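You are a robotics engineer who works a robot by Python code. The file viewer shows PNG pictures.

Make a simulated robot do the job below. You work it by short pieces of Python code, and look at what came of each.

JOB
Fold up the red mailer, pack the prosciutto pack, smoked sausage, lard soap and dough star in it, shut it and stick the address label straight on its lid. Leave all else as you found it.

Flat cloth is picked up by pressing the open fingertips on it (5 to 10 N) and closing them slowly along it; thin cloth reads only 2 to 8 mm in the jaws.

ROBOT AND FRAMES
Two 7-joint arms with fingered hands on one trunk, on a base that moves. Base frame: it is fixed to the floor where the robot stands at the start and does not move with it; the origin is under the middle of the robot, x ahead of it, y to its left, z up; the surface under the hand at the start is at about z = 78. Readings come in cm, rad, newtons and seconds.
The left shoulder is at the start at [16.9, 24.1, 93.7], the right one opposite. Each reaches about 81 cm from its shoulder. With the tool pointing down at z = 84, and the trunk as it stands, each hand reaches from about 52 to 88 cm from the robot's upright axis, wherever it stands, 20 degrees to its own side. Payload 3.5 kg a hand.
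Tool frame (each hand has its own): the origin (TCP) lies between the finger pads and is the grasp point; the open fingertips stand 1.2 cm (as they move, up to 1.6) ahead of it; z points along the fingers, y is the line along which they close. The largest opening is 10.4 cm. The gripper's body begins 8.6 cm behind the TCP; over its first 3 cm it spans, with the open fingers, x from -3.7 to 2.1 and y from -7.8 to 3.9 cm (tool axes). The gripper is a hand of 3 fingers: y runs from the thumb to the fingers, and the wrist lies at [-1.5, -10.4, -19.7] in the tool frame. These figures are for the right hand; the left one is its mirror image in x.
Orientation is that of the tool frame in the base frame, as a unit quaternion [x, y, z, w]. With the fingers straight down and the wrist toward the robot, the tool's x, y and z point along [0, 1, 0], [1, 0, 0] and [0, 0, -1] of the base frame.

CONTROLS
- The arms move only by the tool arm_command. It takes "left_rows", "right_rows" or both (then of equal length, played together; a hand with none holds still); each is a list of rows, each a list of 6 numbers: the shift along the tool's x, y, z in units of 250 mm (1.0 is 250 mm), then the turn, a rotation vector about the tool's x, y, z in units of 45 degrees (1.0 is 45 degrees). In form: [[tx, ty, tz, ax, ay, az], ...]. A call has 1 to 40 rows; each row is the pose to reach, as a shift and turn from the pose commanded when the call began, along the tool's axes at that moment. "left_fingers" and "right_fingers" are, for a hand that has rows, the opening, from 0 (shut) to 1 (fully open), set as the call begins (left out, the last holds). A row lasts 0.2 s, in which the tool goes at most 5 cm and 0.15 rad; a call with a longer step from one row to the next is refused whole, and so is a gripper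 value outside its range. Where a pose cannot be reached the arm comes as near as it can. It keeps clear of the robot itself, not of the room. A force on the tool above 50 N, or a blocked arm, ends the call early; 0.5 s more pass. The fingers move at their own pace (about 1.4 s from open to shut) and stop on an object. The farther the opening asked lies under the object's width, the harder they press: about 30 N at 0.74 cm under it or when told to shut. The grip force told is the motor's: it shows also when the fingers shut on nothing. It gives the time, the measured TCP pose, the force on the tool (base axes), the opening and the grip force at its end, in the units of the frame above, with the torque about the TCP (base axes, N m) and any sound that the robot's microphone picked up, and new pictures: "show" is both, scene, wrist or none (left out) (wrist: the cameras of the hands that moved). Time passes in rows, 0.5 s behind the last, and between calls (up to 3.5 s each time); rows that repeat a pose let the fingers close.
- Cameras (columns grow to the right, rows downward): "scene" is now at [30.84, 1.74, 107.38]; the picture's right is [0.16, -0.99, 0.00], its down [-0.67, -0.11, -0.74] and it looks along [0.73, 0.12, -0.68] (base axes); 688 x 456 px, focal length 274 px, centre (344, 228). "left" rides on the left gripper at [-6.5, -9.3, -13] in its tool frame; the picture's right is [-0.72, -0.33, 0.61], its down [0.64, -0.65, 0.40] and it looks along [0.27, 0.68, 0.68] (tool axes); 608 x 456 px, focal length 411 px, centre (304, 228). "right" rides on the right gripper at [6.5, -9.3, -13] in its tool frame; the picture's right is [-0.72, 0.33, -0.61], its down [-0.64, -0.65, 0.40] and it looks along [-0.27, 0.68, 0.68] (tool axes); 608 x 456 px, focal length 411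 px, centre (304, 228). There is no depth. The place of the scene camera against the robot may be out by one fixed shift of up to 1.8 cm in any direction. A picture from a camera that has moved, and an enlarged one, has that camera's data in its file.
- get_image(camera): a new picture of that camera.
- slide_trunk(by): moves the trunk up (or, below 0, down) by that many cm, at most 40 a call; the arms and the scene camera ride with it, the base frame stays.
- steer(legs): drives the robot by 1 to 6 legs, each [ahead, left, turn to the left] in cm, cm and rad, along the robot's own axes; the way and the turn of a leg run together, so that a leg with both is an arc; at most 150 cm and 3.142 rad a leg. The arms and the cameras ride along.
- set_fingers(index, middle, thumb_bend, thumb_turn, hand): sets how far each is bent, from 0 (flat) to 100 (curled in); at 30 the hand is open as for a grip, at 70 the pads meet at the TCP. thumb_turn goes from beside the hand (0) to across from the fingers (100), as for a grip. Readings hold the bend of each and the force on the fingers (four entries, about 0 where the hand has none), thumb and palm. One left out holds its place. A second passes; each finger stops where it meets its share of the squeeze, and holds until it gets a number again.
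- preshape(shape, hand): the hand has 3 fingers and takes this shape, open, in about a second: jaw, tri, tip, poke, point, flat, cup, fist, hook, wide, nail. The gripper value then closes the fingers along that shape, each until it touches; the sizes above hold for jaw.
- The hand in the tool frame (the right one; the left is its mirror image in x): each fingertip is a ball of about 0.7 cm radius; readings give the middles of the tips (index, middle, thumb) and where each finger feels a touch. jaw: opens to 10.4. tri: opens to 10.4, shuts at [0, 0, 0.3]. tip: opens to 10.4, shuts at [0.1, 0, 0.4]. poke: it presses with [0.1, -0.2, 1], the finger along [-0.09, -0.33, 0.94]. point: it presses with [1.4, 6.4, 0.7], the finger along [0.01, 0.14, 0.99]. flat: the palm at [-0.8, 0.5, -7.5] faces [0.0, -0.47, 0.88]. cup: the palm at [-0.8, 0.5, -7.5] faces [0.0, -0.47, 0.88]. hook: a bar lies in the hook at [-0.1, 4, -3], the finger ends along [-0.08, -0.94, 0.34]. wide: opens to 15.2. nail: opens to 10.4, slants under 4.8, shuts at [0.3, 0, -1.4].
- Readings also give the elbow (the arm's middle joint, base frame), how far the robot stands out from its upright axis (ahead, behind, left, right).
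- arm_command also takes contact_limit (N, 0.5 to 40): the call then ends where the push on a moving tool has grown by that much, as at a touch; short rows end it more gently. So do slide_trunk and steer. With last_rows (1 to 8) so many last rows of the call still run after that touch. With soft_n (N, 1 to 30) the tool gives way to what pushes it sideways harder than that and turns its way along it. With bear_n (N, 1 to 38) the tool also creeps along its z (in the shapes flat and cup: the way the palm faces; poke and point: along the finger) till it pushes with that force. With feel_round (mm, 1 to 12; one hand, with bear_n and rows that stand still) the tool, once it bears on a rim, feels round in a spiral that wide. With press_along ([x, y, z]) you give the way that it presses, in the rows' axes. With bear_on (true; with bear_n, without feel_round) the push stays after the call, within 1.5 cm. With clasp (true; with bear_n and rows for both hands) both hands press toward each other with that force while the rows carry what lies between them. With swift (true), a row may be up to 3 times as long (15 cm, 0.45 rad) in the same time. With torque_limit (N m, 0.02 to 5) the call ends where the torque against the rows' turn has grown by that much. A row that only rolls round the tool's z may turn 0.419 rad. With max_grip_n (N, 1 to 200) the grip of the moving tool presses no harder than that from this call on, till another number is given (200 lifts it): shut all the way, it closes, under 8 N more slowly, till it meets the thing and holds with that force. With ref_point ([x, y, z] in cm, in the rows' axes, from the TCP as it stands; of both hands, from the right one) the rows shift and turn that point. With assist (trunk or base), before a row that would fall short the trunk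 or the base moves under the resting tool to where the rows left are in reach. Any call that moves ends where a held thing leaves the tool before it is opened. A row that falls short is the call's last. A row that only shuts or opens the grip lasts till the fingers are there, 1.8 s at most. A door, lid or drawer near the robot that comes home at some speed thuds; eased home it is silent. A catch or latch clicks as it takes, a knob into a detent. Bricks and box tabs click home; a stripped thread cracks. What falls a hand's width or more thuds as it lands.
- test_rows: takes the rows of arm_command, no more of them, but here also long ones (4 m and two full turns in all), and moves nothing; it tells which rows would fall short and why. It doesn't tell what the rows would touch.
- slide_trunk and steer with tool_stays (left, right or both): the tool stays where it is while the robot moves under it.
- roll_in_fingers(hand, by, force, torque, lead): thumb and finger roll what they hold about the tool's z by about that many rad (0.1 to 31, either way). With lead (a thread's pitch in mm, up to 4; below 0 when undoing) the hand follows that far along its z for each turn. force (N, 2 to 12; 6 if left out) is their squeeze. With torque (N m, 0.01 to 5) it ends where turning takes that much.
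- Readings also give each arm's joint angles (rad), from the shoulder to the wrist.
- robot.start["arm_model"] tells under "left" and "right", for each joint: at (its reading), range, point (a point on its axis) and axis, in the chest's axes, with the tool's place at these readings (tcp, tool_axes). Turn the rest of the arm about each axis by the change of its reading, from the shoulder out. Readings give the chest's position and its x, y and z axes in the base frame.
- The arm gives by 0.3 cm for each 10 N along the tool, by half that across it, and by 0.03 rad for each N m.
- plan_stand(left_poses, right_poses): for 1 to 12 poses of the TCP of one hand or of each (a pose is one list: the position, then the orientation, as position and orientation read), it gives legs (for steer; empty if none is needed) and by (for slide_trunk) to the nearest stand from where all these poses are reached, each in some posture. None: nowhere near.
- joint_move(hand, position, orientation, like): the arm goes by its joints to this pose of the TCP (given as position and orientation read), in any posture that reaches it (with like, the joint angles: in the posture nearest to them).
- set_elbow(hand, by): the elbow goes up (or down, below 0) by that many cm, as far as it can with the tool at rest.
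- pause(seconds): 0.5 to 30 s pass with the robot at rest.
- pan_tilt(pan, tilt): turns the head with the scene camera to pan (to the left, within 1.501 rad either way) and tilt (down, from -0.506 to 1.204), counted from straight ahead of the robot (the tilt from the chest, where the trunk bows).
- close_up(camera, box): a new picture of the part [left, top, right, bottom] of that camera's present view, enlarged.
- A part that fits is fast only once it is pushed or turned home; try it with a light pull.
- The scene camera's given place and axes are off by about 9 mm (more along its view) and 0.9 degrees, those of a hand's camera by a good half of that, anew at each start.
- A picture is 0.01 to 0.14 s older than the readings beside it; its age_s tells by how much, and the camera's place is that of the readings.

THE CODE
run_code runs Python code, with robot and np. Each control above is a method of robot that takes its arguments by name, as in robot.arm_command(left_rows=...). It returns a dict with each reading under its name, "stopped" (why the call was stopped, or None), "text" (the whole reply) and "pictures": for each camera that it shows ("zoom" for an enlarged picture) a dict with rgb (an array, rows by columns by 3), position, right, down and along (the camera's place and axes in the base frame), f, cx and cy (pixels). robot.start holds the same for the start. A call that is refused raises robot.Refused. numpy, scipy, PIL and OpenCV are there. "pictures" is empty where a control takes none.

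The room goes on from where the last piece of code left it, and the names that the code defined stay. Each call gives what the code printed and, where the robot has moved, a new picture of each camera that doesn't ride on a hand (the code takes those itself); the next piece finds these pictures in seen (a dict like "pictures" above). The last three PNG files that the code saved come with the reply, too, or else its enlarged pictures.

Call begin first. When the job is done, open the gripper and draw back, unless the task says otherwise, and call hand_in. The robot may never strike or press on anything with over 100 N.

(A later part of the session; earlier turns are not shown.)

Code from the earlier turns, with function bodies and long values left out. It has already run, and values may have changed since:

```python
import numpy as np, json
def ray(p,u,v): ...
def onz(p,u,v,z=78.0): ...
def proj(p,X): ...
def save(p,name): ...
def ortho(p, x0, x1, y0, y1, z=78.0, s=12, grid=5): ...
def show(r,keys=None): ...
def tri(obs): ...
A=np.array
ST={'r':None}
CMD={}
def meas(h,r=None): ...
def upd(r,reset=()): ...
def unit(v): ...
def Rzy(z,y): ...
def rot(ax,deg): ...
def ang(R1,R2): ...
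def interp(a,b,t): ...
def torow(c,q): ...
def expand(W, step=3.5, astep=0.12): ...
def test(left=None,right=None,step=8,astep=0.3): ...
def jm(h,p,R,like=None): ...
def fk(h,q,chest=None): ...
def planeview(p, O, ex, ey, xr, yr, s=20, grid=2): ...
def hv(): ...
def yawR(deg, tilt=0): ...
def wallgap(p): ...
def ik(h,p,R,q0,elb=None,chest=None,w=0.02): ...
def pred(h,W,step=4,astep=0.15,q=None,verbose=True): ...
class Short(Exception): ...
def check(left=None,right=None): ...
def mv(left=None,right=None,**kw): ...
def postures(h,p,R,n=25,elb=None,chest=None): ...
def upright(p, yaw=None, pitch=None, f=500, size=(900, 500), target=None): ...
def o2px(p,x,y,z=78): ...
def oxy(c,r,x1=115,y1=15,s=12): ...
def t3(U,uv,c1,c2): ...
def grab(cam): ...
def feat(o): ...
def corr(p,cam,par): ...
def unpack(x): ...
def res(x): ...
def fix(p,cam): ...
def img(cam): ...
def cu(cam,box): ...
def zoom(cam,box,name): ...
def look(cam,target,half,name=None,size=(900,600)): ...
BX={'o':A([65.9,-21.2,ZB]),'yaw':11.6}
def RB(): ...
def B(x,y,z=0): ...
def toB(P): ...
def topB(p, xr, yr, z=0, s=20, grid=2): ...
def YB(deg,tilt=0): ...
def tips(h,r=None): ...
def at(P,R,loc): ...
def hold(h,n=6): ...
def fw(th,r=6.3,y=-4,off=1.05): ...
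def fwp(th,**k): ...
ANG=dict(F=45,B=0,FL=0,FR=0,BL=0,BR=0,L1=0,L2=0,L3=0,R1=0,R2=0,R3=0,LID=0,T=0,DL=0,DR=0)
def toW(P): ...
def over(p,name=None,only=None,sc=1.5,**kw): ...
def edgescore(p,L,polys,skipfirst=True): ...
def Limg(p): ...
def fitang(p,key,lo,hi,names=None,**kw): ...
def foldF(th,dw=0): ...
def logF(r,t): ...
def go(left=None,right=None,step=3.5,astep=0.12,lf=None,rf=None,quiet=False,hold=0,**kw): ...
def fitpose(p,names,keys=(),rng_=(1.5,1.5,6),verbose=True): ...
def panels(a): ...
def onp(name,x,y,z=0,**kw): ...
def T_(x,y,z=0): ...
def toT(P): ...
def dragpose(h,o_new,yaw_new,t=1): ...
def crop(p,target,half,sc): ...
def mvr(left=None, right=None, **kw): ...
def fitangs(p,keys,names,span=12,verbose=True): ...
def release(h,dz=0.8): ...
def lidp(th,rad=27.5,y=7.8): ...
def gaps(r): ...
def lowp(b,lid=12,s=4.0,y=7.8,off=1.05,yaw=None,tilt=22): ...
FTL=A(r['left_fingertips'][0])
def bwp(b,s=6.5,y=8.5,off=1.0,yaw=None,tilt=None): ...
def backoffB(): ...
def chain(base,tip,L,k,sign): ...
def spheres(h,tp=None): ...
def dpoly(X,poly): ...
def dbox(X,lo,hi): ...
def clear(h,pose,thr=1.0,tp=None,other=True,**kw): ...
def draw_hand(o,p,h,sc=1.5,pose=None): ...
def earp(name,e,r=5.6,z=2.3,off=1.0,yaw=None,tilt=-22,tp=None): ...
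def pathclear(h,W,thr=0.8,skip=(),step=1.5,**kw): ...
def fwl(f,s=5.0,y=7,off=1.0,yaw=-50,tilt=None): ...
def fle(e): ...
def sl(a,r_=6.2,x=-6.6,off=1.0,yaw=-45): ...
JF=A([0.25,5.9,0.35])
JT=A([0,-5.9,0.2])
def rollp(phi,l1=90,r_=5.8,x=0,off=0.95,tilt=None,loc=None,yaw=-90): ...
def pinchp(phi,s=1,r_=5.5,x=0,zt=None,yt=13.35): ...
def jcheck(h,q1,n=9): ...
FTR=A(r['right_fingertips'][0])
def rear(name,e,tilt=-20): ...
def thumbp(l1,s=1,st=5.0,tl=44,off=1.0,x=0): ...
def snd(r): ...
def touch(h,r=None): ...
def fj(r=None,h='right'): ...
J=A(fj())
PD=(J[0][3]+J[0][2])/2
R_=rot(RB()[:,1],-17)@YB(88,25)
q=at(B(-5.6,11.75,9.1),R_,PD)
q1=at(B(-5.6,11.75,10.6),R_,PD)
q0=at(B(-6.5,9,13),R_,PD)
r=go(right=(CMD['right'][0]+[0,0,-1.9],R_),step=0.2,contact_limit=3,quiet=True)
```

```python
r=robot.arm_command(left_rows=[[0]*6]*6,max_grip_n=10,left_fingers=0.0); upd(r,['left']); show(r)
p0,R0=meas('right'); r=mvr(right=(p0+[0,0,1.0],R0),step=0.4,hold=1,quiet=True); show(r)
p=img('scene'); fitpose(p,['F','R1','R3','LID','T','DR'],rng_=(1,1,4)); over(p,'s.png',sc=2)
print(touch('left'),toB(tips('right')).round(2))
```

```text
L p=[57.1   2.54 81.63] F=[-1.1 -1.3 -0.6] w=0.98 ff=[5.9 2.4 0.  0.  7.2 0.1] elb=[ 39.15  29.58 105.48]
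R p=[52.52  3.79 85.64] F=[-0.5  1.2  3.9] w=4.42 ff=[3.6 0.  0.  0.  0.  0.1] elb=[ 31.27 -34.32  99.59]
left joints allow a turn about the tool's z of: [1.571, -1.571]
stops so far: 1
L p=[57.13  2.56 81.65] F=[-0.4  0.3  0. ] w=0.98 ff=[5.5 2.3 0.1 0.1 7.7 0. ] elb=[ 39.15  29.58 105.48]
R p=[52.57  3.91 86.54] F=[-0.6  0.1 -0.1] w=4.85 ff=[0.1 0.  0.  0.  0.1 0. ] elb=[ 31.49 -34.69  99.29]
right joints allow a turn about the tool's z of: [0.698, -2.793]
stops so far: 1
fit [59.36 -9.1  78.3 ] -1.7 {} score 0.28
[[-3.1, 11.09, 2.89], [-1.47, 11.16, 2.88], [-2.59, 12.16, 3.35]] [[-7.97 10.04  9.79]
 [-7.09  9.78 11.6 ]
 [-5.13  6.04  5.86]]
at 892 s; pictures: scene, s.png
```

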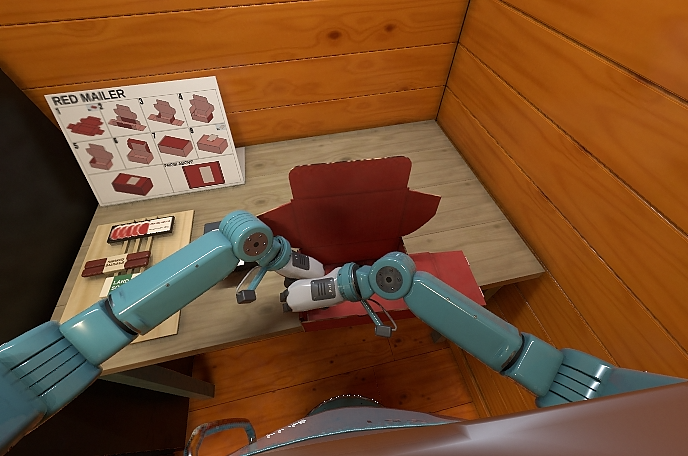

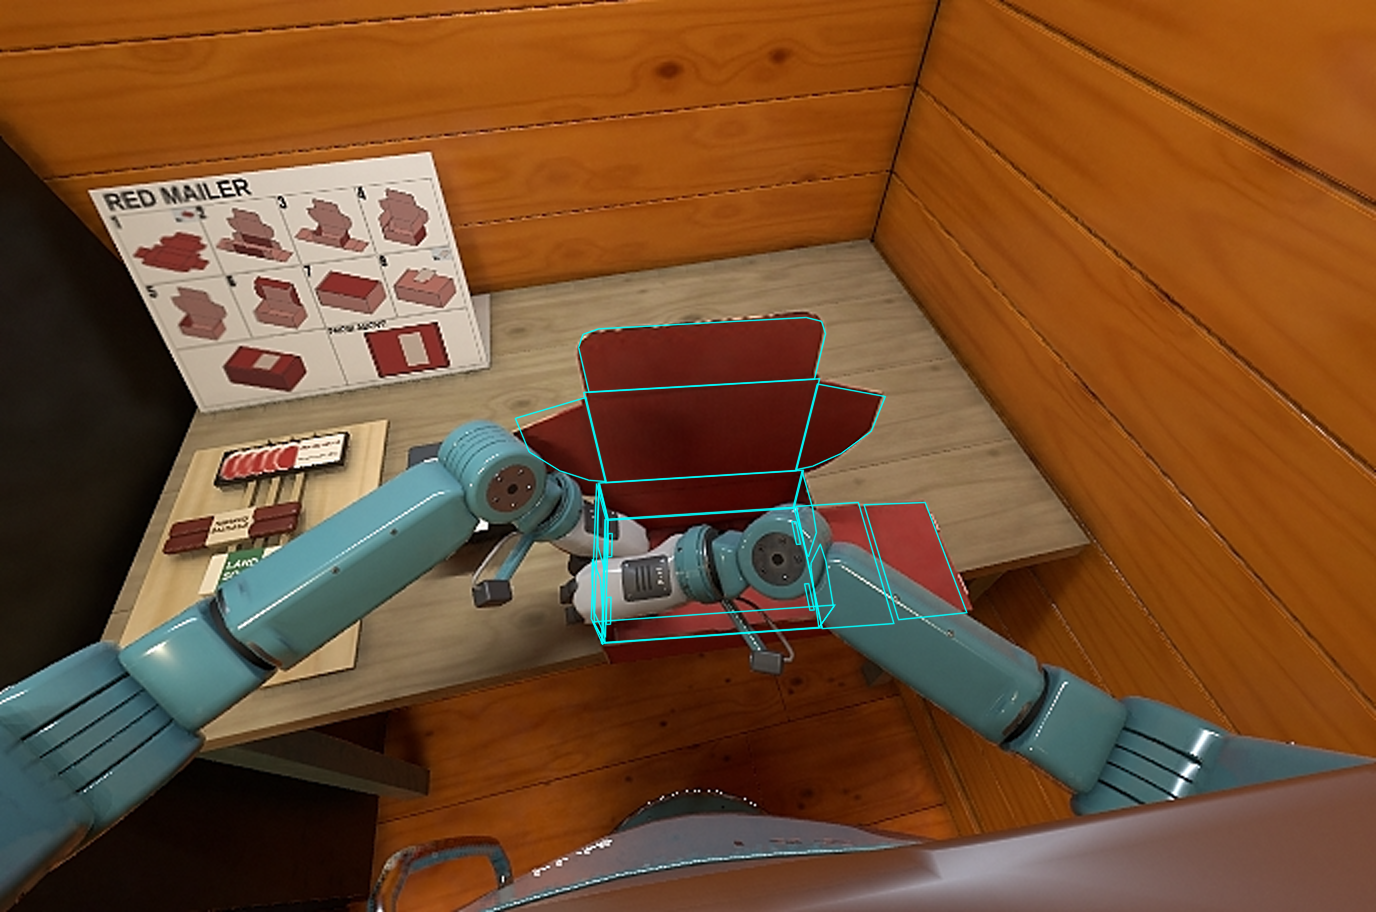

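```python
piv=A([57.115,2.39,78.3])
def setyaw(y,piv=piv,loc=(0,12.1,0)):
    BX['yaw']=y; BX['o']=piv-RB()@A(loc,float)
L=Limg(p); res=[]
for y in np.arange(-4,5,0.25):
    setyaw(y); P=panels(ANG); res.append((edgescore(p,L,[P[n] for n in ['F','R1','R3']]),y))
print(sorted(res)[::-1][:5]); setyaw(sorted(res)[-1][1])
fitangs(p,['LID'],['LID','T','DR','DL'],span=8)
over(p,'s.png',sc=2); print(BX,touch('left'),toB(tips('right')).round(2))
```

```text
[(np.float64(0.3310356407573259), np.float64(2.25)), (np.float64(0.3302098531631303), np.float64(2.5)), (np.float64(0.33005755234887485), np.float64(2.0)), (np.float64(0.3251854561936367), np.float64(2.75)), (np.float64(0.322815728189072), np.float64(1.75))]
{'LID': -2.8} score 0.32
{'o': array([57.59, -9.7 , 78.3 ]), 'yaw': np.float64(2.25)} [[-0.54, 11.81, 2.89], [1.09, 11.76, 2.88], [0.05, 12.83, 3.35]] [[-5.47 11.1   9.79]
 [-4.61 10.77 11.6 ]
 [-2.92  6.91  5.86]]
at 892 s; pictures: s.png
```

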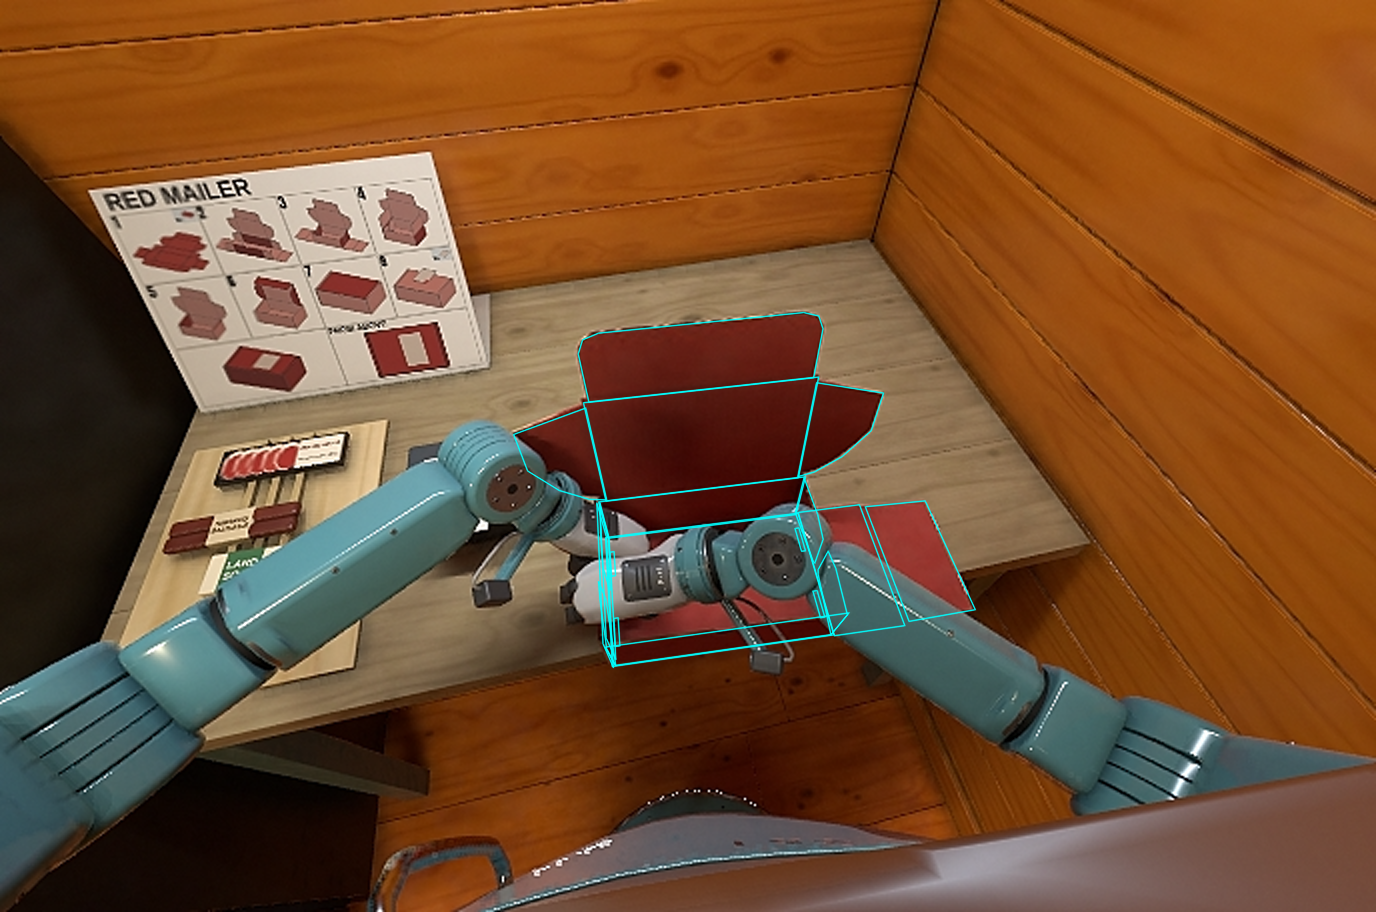

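```python
BX['o']=BX['o']+RB()@[0,0.2,0]
r=go(right=(CMD['right'][0]+[0,0,-1.2],R_),step=0.2,contact_limit=3,quiet=True)
for k in range(10):
    p0,R0=CMD['right']
    r=mvr(right=(p0+[0,0,-0.2],R0),step=0.25,hold=1,quiet=True)
    print(k,toB(tips('right'))[0].round(2),touch('right')[:1],r['right_force'],r['right_finger forces'][0],r['left_force'],r['left_finger forces'],snd(r))
    if snd(r) or r['right_force'][2]>23: break
look('scene',B(-5,11,3),5,'z.png')
```

```text
STOPPED: stopped in row 6 (right hand): the force on the tool changed by as much as was asked; the commanded pose now lies on the row's line, as far along as the tool got
L p=[57.04  2.62 81.66] F=[ 0.3  0.  -0.9] w=0.9 ff=[5.3 2.5 0.1 0.  8.1 0.1] elb=[ 39.35  29.32 105.45]
R p=[52.57  3.92 85.57] F=[ 0.  -0.8  1.2] w=4.83 ff=[1.2 0.  0.1 0.  0.  0. ] elb=[ 31.57 -34.3   99.49]
right joints allow a turn about the tool's z of: [0.698, -2.618]
stops so far: 1
stopped in row 6 (right hand): the force on the tool changed by as much as was asked; the commanded pose now lies on the row's line, as far along as the tool got
0 [-5.41 10.94  8.98] [[-5.61, 11.98, 8.35]] [0.0, -0.9, 3.0] 3.4 [-0.7, -0.1, -0.1] [5.4, 2.2, 0.0, 0.0, 8.1, 0.0] []
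1 [-5.58 10.88  8.98] [[-5.67, 11.92, 8.36]] [0.2, -0.1, 5.2] 5.3 [1.4, 0.9, 0.0] [5.3, 2.4, 0.0, 0.1, 8.3, 0.0] []
2 [-5.56 10.83  8.76] [[-5.56, 11.92, 8.3]] [-0.8, -1.1, 11.2] 11.1 [0.2, 0.3, -0.2] [5.3, 2.2, 0.0, 0.0, 8.3, 0.0] []
3 [-5.75 10.49  8.71] [[-5.65, 11.85, 8.19]] [1.4, 1.5, 15.2] 14.7 [0.9, 0.1, 0.0] [5.7, 2.4, 0.1, 0.1, 7.7, 0.0] []
OFF (kept) right 0.82 cm 0.005 rad
4 [-5.55 10.56  8.78] [[-5.52, 11.65, 8.32]] [-0.4, -1.3, 15.1] 15.1 [1.4, -1.3, 0.0] [5.7, 2.8, 0.0, 0.0, 7.2, 0.0] []
OFF (kept) right 0.99 cm 0.007 rad
5 [-5.43 10.99  8.78] [[-5.71, 12.31, 8.36]] [0.9, -1.9, 17.5] 19.1 [0.0, -0.1, -0.2] [5.0, 3.1, 0.0, 0.0, 8.1, 0.0] ['heard: click, click, click, click']
at 900 s; pictures: scene, z.png
```

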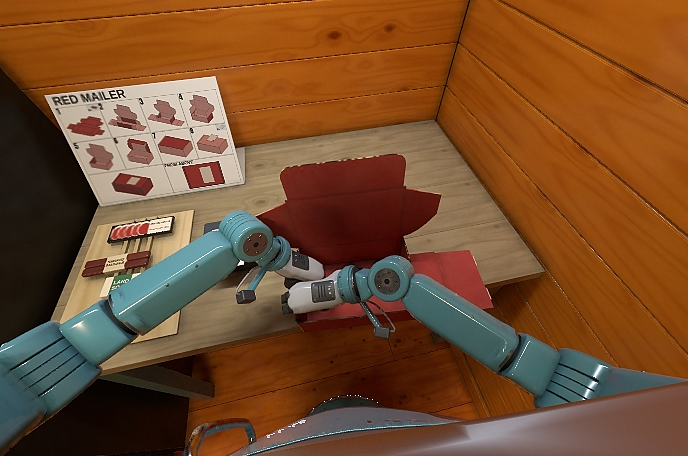

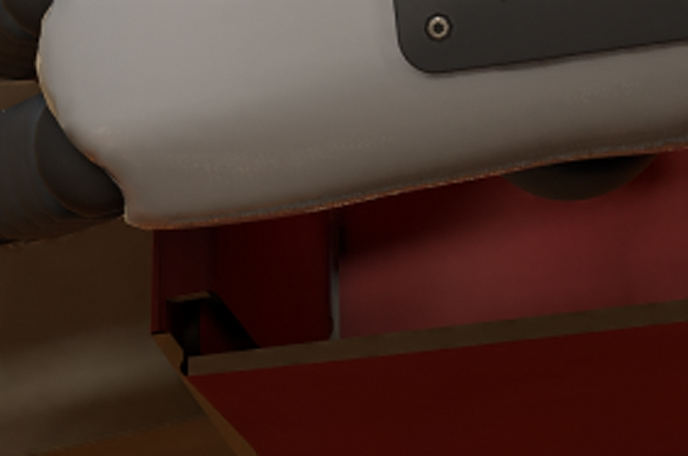

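```python
p0,R0=CMD['right']
r=mvr(right=(p0+[0,0,2.2],R0),step=0.2,hold=2,quiet=True); show(r); print(snd(r),touch('left'))
look('scene',B(-5,11,3),5,'z.png')
```

```text
L p=[57.18  2.63 81.58] F=[-0.5  0.8 -0.6] w=0.76 ff=[4.9 3.  0.  0.1 7.9 0.1] elb=[ 39.47  29.28 105.58]
R p=[52.6   3.91 86.69] F=[-0.4 -0.2  0.4] w=4.87 ff=[0.  0.  0.  0.  0.1 0. ] elb=[ 31.56 -34.6   99.61]
right joints allow a turn about the tool's z of: [0.698, -2.618]
stops so far: 1
[] [[-0.51, 11.73, 2.71], [1.31, 11.58, 2.84], [0.05, 12.47, 3.23]]
at 903 s; pictures: scene, z.png
```

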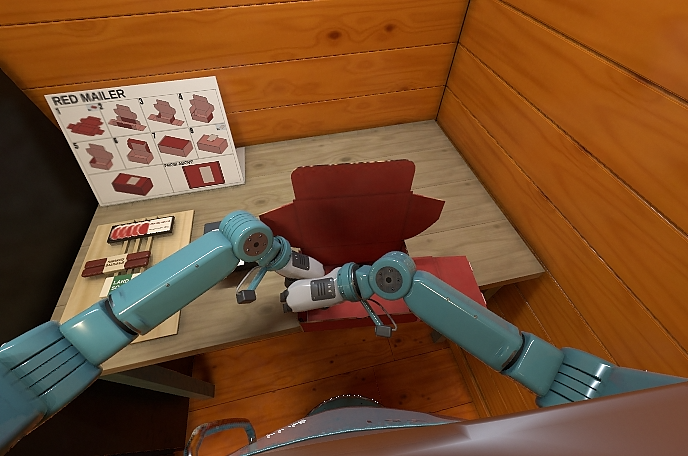

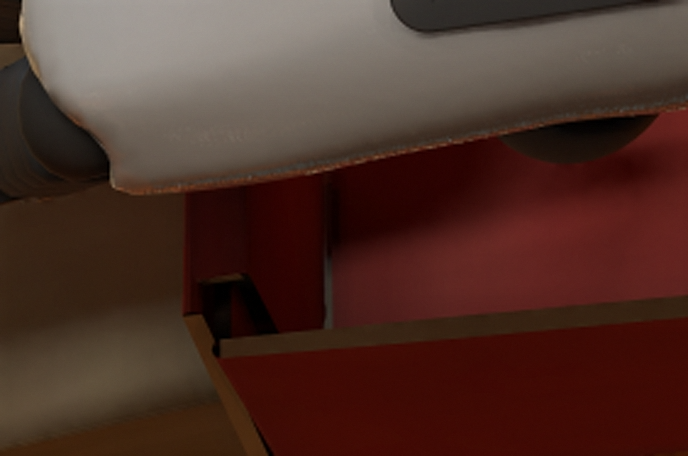

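```python
p0,R0=CMD['right']
W=[(p0+RB()@[-0.7,-1,5],R0),(B(-2,-8,19),YB(40,15))]
print(pathclear('right',W,1.0))
r=mvr(right=W,step=2.5,quiet=True); print(gaps(r))
p=img('scene'); L=Limg(p); res=[]
piv=A([57.115,2.55,78.3])
for y in np.arange(-6,5,0.25):
    setyaw(y,piv); P=panels(ANG); res.append((edgescore(p,L,[P[n] for n in ['F','R1','R3']]),y))
print(sorted(res)[::-1][:3]); setyaw(sorted(res)[-1][1],piv)
ANG.update(L2=90,L3=90)
for b in [65,62,58]:
    r=robot.set_fingers(index=b,middle=b,hand='left'); upd(r); print(r['left_bend'],r['left_finger forces'],touch('left'),snd(r))
p=img('scene'); over(p,'s.png',sc=2)
look('right',B(0,11.5,3),10,'r.png')
```

```text
{'other': 'thumb3-index1 1.2'}
(np.float64(21.5), np.float64(31.2))
[(np.float64(0.4054716612732513), np.float64(-0.25)), (np.float64(0.4044045733398208), np.float64(0.25)), (np.float64(0.40245487686916265), np.float64(0.0))]
[65.0, 66.0, 68.0, 100.0] [0.0, 1.9, 0.1, 0.0, 1.6, 0.1] [None, [1.14, 11.66, 2.65], [0.05, 12.54, 3.18]] []
[62.0, 63.0, 68.0, 100.0] [0.1, 0.1, 0.0, 0.0, 0.5, 0.0] [None, None, [0.05, 12.56, 3.19]] []
[57.0, 57.0, 68.0, 100.0] [0.0, 0.0, 0.0, 0.0, 0.4, 0.0] [None, None, [0.05, 12.59, 3.18]] []
at 909 s; pictures: scene, s.png, r.png
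```

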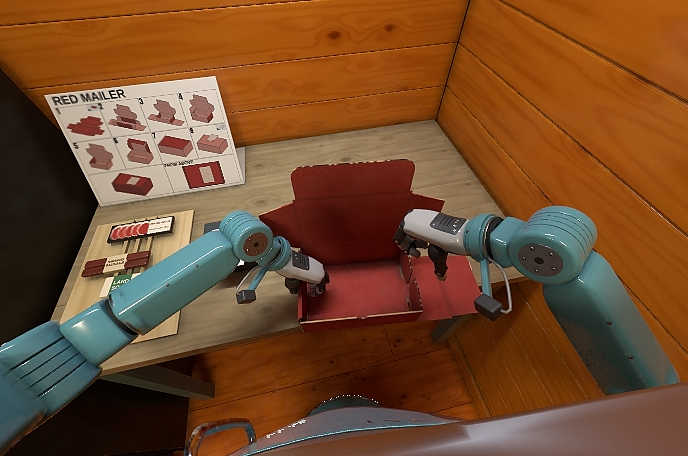

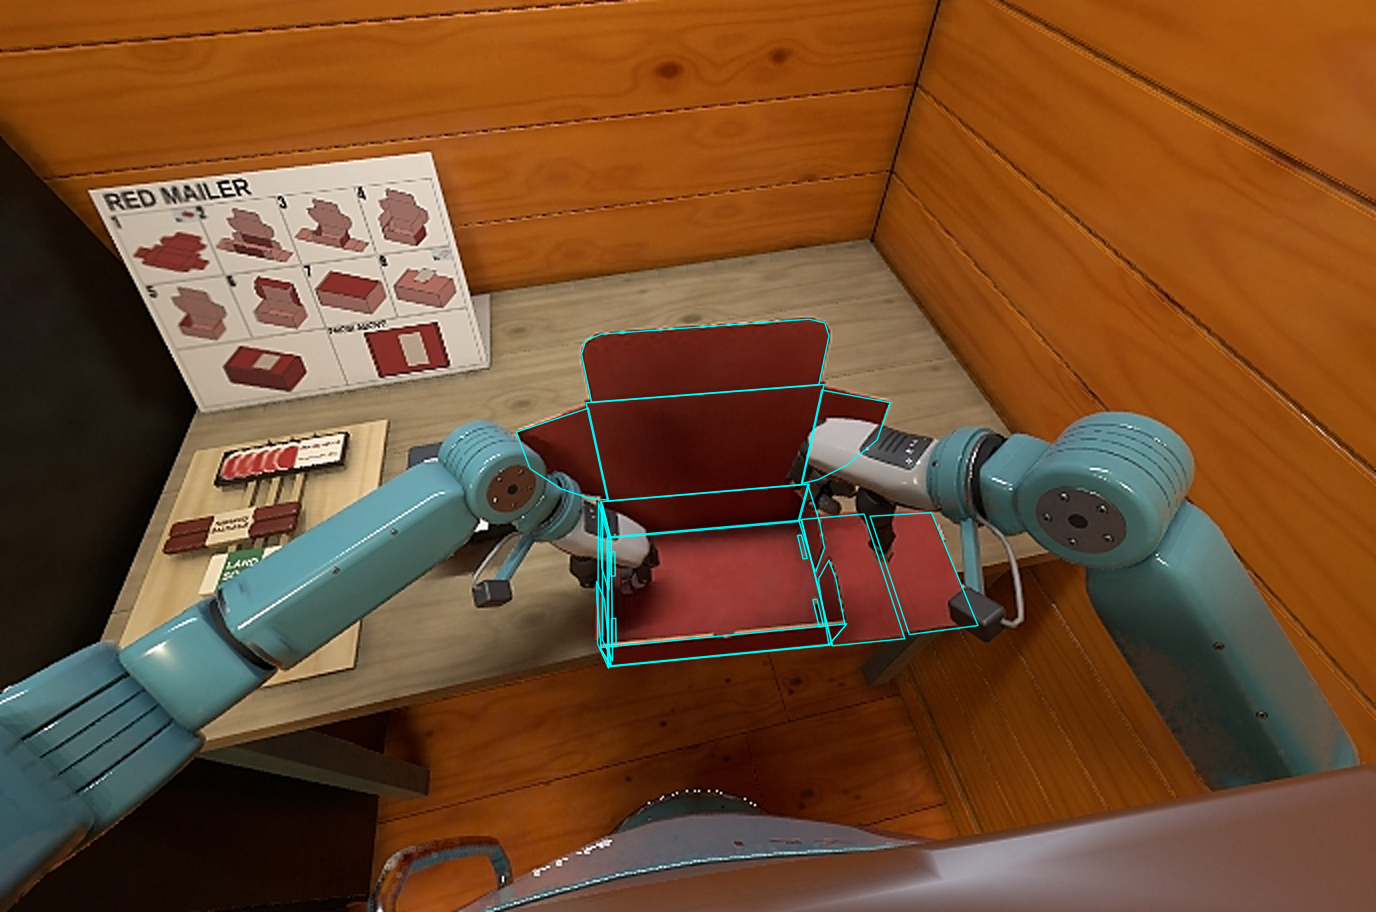

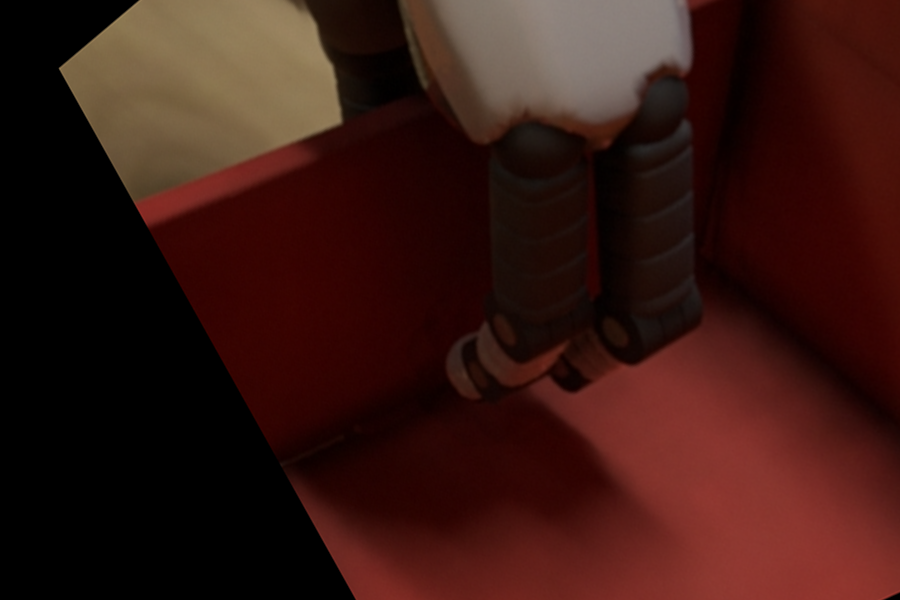

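```python
for b in [65,60,52]:
    r=robot.set_fingers(thumb_bend=b,hand='left'); upd(r); print(r['left_bend'],r['left_finger forces'],touch('left'),snd(r))
look('scene',B(-2,11,4),9,'z.png')
look('left',B(0,12.3,4),10,'l.png')
```

```text
[57.0, 57.0, 65.0, 100.0] [0.1, 0.0, 0.0, 0.0, 0.0, 0.1] [] []
[57.0, 57.0, 60.0, 100.0] [0.0, 0.0, 0.0, 0.0, 0.0, 0.0] [] []
[57.0, 57.0, 53.0, 100.0] [0.1, 0.0, 0.0, 0.0, 0.0, 0.0] [] []
at 911 s; pictures: scene, z.png, l.png
```

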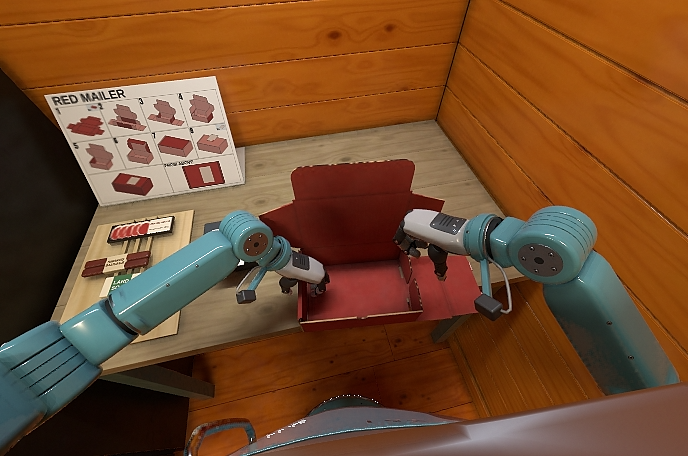

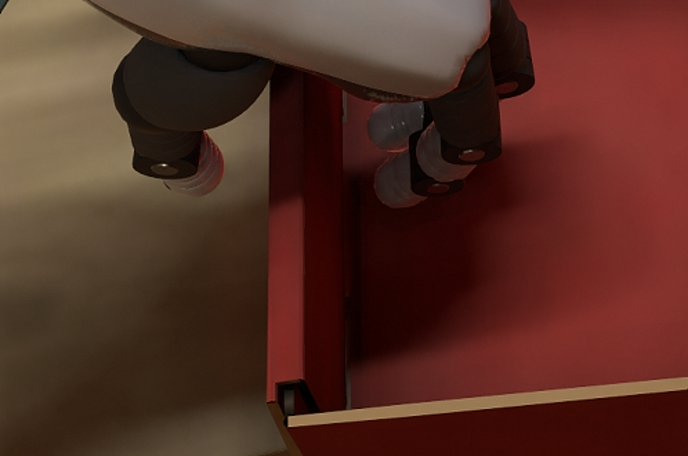

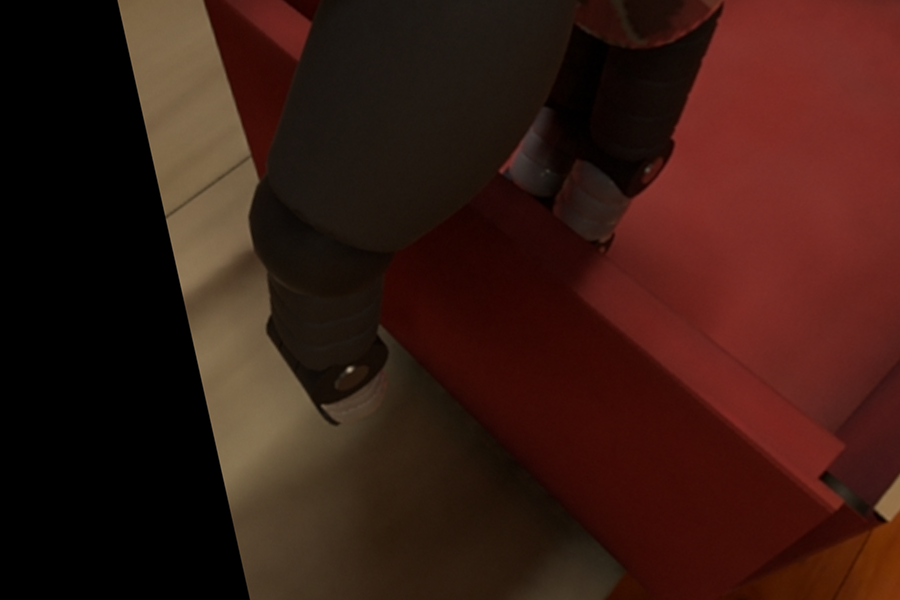

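```python
p0,R0=meas('left'); CMD['left']=(p0,R0)
r=mvr(left=(p0+[0,0,10],R0),step=2,quiet=True); show(r)
p=img('scene'); fitpose(p,['F','R1','R3','L1','base'],rng_=(0.5,0.5,2)); fitangs(p,['F'],['F'],span=6); fitangs(p,['B','LID'],['B','LID','T','DL'],span=5); over(p,'s.png',sc=2)
print(FTR,FTL,JF,JT)
```

```text
L p=[57.29  2.67 91.57] F=[-0.4  0.4 -0.8] w=4.02 ff=[0.  0.  0.  0.1 0.1 0.1] elb=[ 41.46  30.72 107.91]
R p=[ 55.93 -17.42  97.3 ] F=[-0.3  0.3  0.7] w=4.87 ff=[0.  0.  0.1 0.  0.1 0. ] elb=[ 23.78 -41.48 101.49]
left joints allow a turn about the tool's z of: [2.793, -2.094]
stops so far: 1
fit [57.23 -9.46 78.3 ] 0.25 {} score 0.42
{'F': 83.6} score 0.48
{'B': 88.8, 'LID': -3.0} score 0.31
[ 1.15  9.39 -2.24] [-1.22  9.74 -2.5 ] [0.25 5.9  0.35] [ 0.  -5.9  0.2]
at 913 s; pictures: scene, s.png
```

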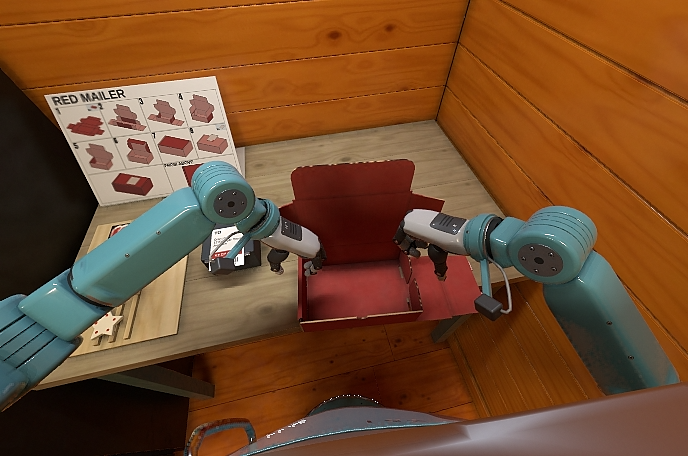

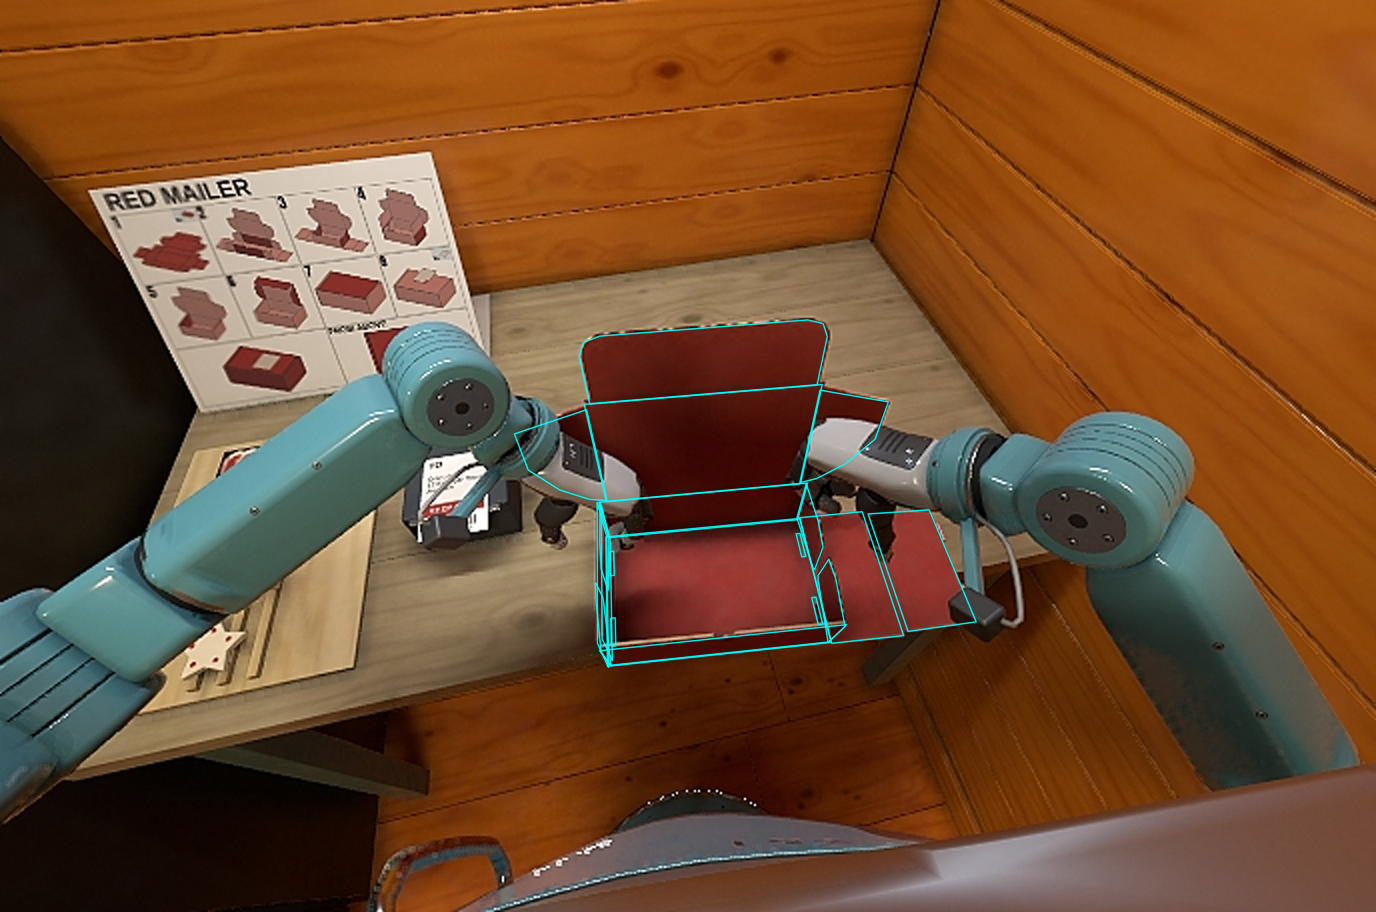

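```python
ANG.update(F=86.5,B=88.5,LID=-2.5)
JFR=A([-0.25,5.9,0.35])
def sr(a,r_=6.2,x=-6.2,off=1.0,yaw=40):
    P=onp('R1',x,-(12.35+r_),-off,R1=a); return at(P,YB(yaw,np.interp(a,[0,50,90],[30,24,15])),FTR)
def rollR(phi,l1=90,r_=5.8,x=0,off=0.95,tilt=None,yaw=90):
    a2=min(phi,90)*0.6+max(phi-90,0)*0.4; P=onp('R3',x,-(21.15+r_),-off,R1=l1,R2=a2,R3=phi-a2)
    tl=np.interp(phi,[0,45,90,135],[42,38,25,5]) if tilt is None else tilt
    return at(P,YB(yaw,tl),JFR),dict(R1=l1,R2=a2,R3=phi-a2)
print(ST['r']['right_joint angles'])
Wl=[sr(a) for a in (0,30,60,90)]
print(check(right=[at(B(-12,-18.5,10),Wl[0][1],FTR),at(B(-12,-18.5,-1.3),Wl[0][1],FTR)]+Wl)); q=pred('right',[at(B(-12,-18.5,10),Wl[0][1],FTR)]+Wl)
Wr=[thumbp(a,s=-1) for a in (62,90)]+[rollR(f)[0] for f in (0,45,90)]+[pinchp(f,s=-1)[0] for f in (90,135,180)]
for w in Wr:
    q,e,ea,pts=ik('right',w[0],w[1],q); print(toB(w[0]),'err %.2f'%e,'q',q,'elb',pts[3],wallgap(pts[3]).round(1),'wrist',pts[5],wallgap(pts[5]).round(1))
print(check(right=[(B(0,-25,22),Wr[0][1])]+Wr))
```

```text
[-0.063, 0.471, -0.162, 2.412, 0.656, -1.215, -0.148]
(True, 'every row is in reach\nright fingertips at the last pose, as now bent (base frame): [[43.5, -30.3, 81.9], [44.2, -31.3, 83.4], [40.5, -34.5, 78.2]]')
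right err 0.00 0.000 wall 15.3 q [-0.65  0.33  0.19  2.01  1.22 -0.74 -1.14] elb [  8.28 -39.53 105.22] wrist [ 34.73 -40.01  96.11]
[ -0.   -11.34   8.11] err 0.00 q [ 0.24  0.4  -0.05  1.2   1.82 -1.59 -1.77] elb [ 32.19 -39.59 101.42] 22.5 wrist [ 58.87 -42.01  93.35] 16.7
[ 0.   -9.09  9.09] err 0.00 q [ 0.22  0.37 -0.07  1.29  1.8  -1.55 -1.71] elb [ 31.7  -38.86 100.99] 23.3 wrist [ 58.86 -39.76  94.34] 19.0
[ -0.25 -17.77  10.76] err 0.00 q [ 0.23  0.52  0.02  1.22  1.88 -1.68 -1.73] elb [ 31.87 -43.09 103.05] 19.1 wrist [ 58.65 -48.18  96.74] 10.7
[ -0.25 -13.38   9.89] err 0.00 q [ 0.2   0.47 -0.04  1.36  1.78 -1.57 -1.65] elb [ 31.1  -41.6  102.03] 20.7 wrist [ 58.63 -43.21  97.31] 15.6
[ -0.25 -11.52   7.01] err 0.00 q [ 0.19  0.46 -0.14  1.49  1.55 -1.45 -1.52] elb [ 30.9  -41.22 101.8 ] 21.1 wrist [ 58.61 -38.77  98.78] 20.0
[ -0.15 -10.03   7.01] err 0.00 q [ 0.2   0.4  -0.1   1.35  1.67 -1.49 -1.66] elb [ 31.3  -39.58 101.17] 22.7 wrist [ 58.71 -39.31  95.56] 19.4
[ -0.15 -10.36   4.53] err 0.00 q [ 0.21  0.43 -0.24  1.59  1.26 -1.41 -1.35] elb [ 31.47 -40.1  101.43] 22.1 wrist [ 58.69 -33.74 100.27] 25.0
[ -0.15 -12.06   3.07] err 0.00 q [ 0.29  0.43 -0.42  1.69  0.88 -1.49 -1.08] elb [ 33.28 -39.53 101.74] 22.5 wrist [ 58.66 -27.8  102.79] 30.9
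(True, 'every row is in reach\nright fingertips at the last pose, as now bent (base frame): [[56.8, -22.5, 84.3], [58.1, -21.9, 85.7], [58.1, -28.7, 83.3]]')
at 913 s; pictures: scene
```

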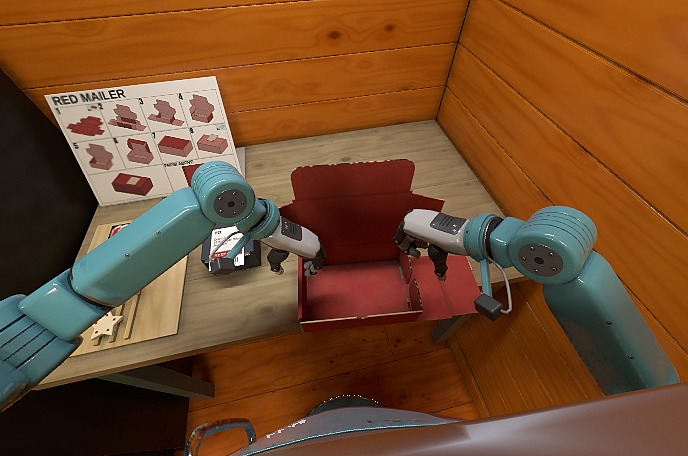

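```python
r=robot.preshape(shape='jaw',hand='left'); upd(r)
r=robot.arm_command(left_rows=[[0]*6]*3,max_grip_n=200,left_fingers=0.06); upd(r,['left'])
Rh=YB(-50,5)
W=[(B(0,8,14),Rh),(B(0.5,3,12),Rh),(B(0.5,3,2.0),Rh)]
print(pathclear('left',W,1.5))
# right hand out of the way first, in front of the side panel
W2=[at(B(-12,-18.5,10),Wl[0][1],FTR)]
r=mv(right=W2,quiet=True); print(gaps(r))
r=mv(left=W,step=2.5,quiet=True)
r=go(left=(B(0.5,3,0.6),Rh),step=0.3,contact_limit=3,quiet=True); print(toB(tips('left')).round(2))
r=robot.preshape(shape='poke',hand='right'); upd(r)
for k in range(4):
    r=robot.set_fingers(index=0,hand='right'); upd(r)
    if r['right_bend'][0]<=1: break
print(r['right_bend'],r['right_fingertips'])
```

```text
{'base': 'thumb3 0.7', 'table': 'thumb3 1.1'}
(np.float64(23.5), np.float64(16.0))
STOPPED: stopped in row 5 (left hand): the force on the tool changed by as much as was asked; the commanded pose now lies on the row's line, as far along as the tool got
L p=[57.57 -6.67 79.78] F=[0.  0.7 1. ] w=0.44 ff=[0.1 0.  0.  0.  0.6 0. ] elb=[ 33.17  25.01 100.71]
R p=[ 40.79 -33.36  81.53] F=[0.3 0.1 0.7] w=4.87 ff=[0.  0.  0.1 0.  0.1 0.1] elb=[  4.84 -42.24 109.56]
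left joints allow a turn about the tool's z of: [1.92, -0.698]
stops so far: 1
stopped in row 5 (left hand): the force on the tool changed by as much as was asked; the commanded pose now lies on the row's line, as far along as the tool got
[[ 0.61  1.63  1.14]
 [ 1.9   2.77  1.12]
 [-0.33  3.59  1.14]]
[0.0, 93.0, 100.0, 100.0] [[1.2, 9.61, -2.51], [-0.92, -0.4, -4.71], [0.7, -0.37, -4.03]]
at 928 s; pictures: scene
```

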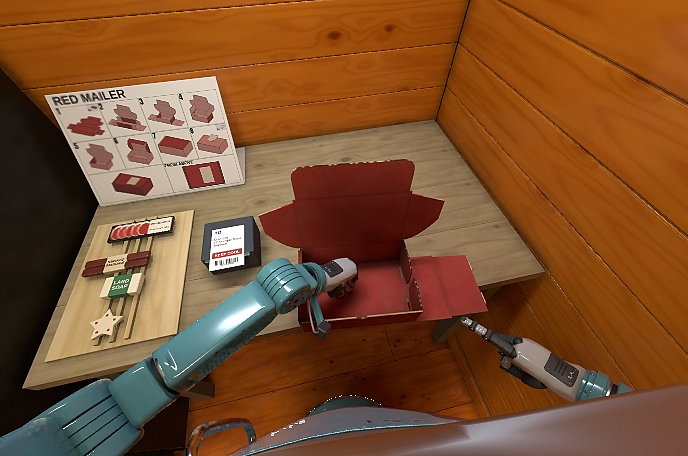

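```python
G0=img('scene')
r=hold('left',20); print(toB(tips('left')).round(2),touch('left'))
FTR=A(r['right_fingertips'][0])
p=img('scene'); fitpose(p,['R1','R3','LID','DR'],rng_=(0.5,0.5,2)); 
R0=sr(0)[1]
W=[at(B(-12,-18.5,-1.8),R0,FTR),at(B(-6.2,-18.5,-1.8),R0,FTR)]
print(pathclear('right',W,1.5))
for a in (0,15,30,45,60,75,90): print(a,clear('right',sr(a),1.2,R1=a))
over(p,'s.png',sc=2)
```

```text
L p=[57.72 -6.87 79.61] F=[-3.5  3.5 21.3] w=0.49 ff=[ 0.   0.   0.   0.  20.6  0. ] elb=[ 33.74  24.81 100.88]
R p=[ 40.7  -33.37  81.5 ] F=[-0.3  0.5  0.7] w=8.48 ff=[0.1 0.  0.  0.1 0.  0. ] elb=[  5.16 -41.92 109.53]
left joints allow a turn about the tool's z of: [1.745, -0.698]
stops so far: 1
[[ 0.76  1.43  0.97]
 [ 2.05  2.56  0.95]
 [-0.28  3.53  0.85]] [None, None, [-0.58, 3.47, -0.0]]
fit [57.94 -9.61 78.3 ] -1.47 {} score 0.30
{'R1': 'index2 -0.6', 'R3': 'index2 0.2'}
0 {'R1': 'index2 -0.8', 'R3': 'index2 0.4'}
15 {'R1': 'index2 -0.8', 'R3': 'index2 -0.1'}
30 {'R1': 'index2 -0.7', 'R3': 'index2 -0.3'}
45 {'R1': 'index2 -0.3', 'R3': 'index2 0.0'}
60 {'R1': 'index2 0.0', 'R3': 'index2 0.4'}
75 {'R1': 'index3 0.1', 'R3': 'index2 0.8'}
90 {'FR': 'index3 0.3', 'R1': 'index3 0.1', 'R3': 'index2 1.1'}
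at 930 s; pictures: scene, s.png
```

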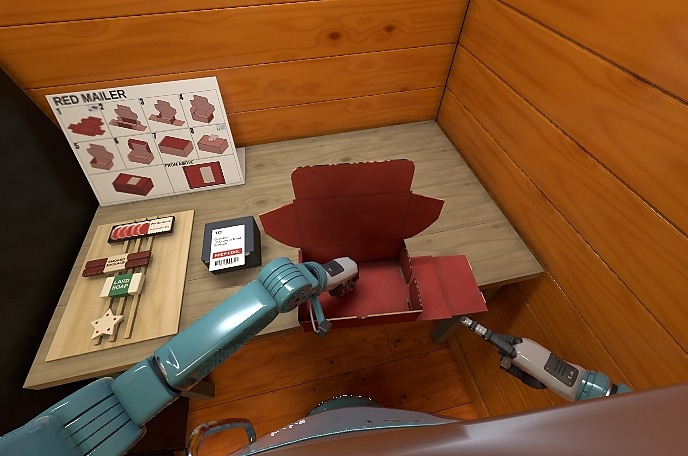

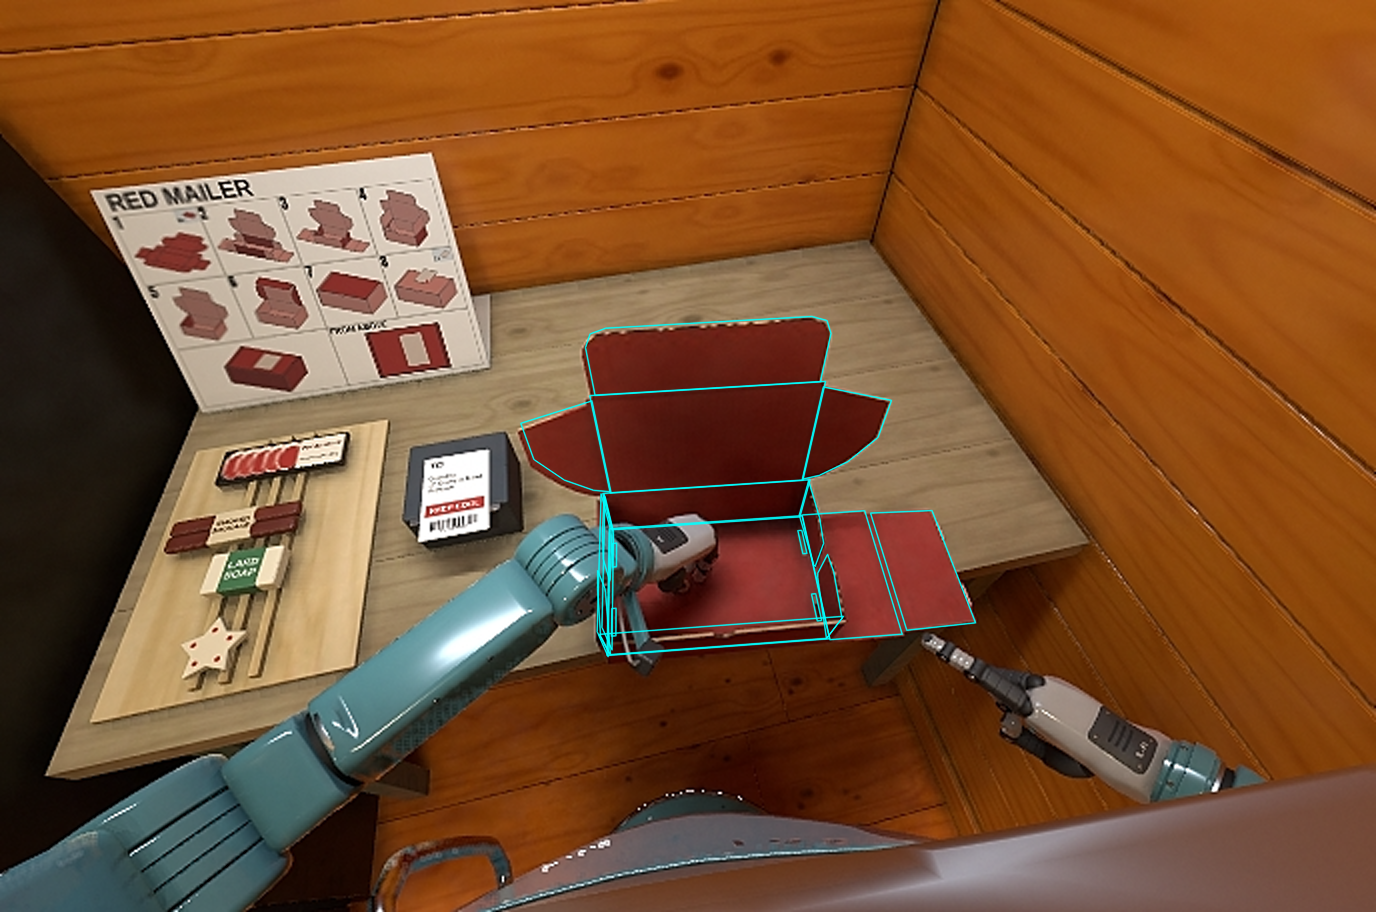

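```python
BX['o']=A([57.23,-9.46,78.3]); BX['yaw']=0.25
R0=YB(40,32)
W=[at(B(-11,-19.5,-2.5),R0,FTR),at(B(-6.4,-18.5,-2.5),R0,FTR)]
print(pathclear('right',W,1.5))
r=mv(right=W,step=2.5,quiet=True); print(toB(tips('right'))[0],r['right_finger forces'],r['left_force'],gaps(r))
r=mvr(right=[sr(a,x=-6.4) for a in (0,10,20,30,45)],step=1.0,quiet=True); show(r); print(touch('right'))
p=img('scene'); over(p,'s.png',sc=2,R1=45)
```

```text
{'R1': 'index2 0.1', 'R3': 'index2 0.6'}
[ -6.32 -18.6   -2.29] [0.0, 0.0, 0.1, 0.0, 0.0, 0.1] [-4.3, 5.2, 20.4] (np.float64(25.6), np.float64(15.0))
L p=[57.86 -6.92 79.61] F=[-1.6  2.8 19.9] w=0.41 ff=[ 0.  0.  0.  0. 20.  0.] elb=[ 33.74  24.81 100.88]
R p=[ 45.81 -32.62  75.48] F=[ 0.2 -0.8 -2. ] w=8.53 ff=[2.  0.1 0.  0.  0.  0. ] elb=[ 10.64 -42.55 105.28]
right joints allow a turn about the tool's z of: [2.793, -4.712]
stops so far: 1
[[-5.63, -16.8, 3.81], None, None]
at 934 s; pictures: scene, s.png
```

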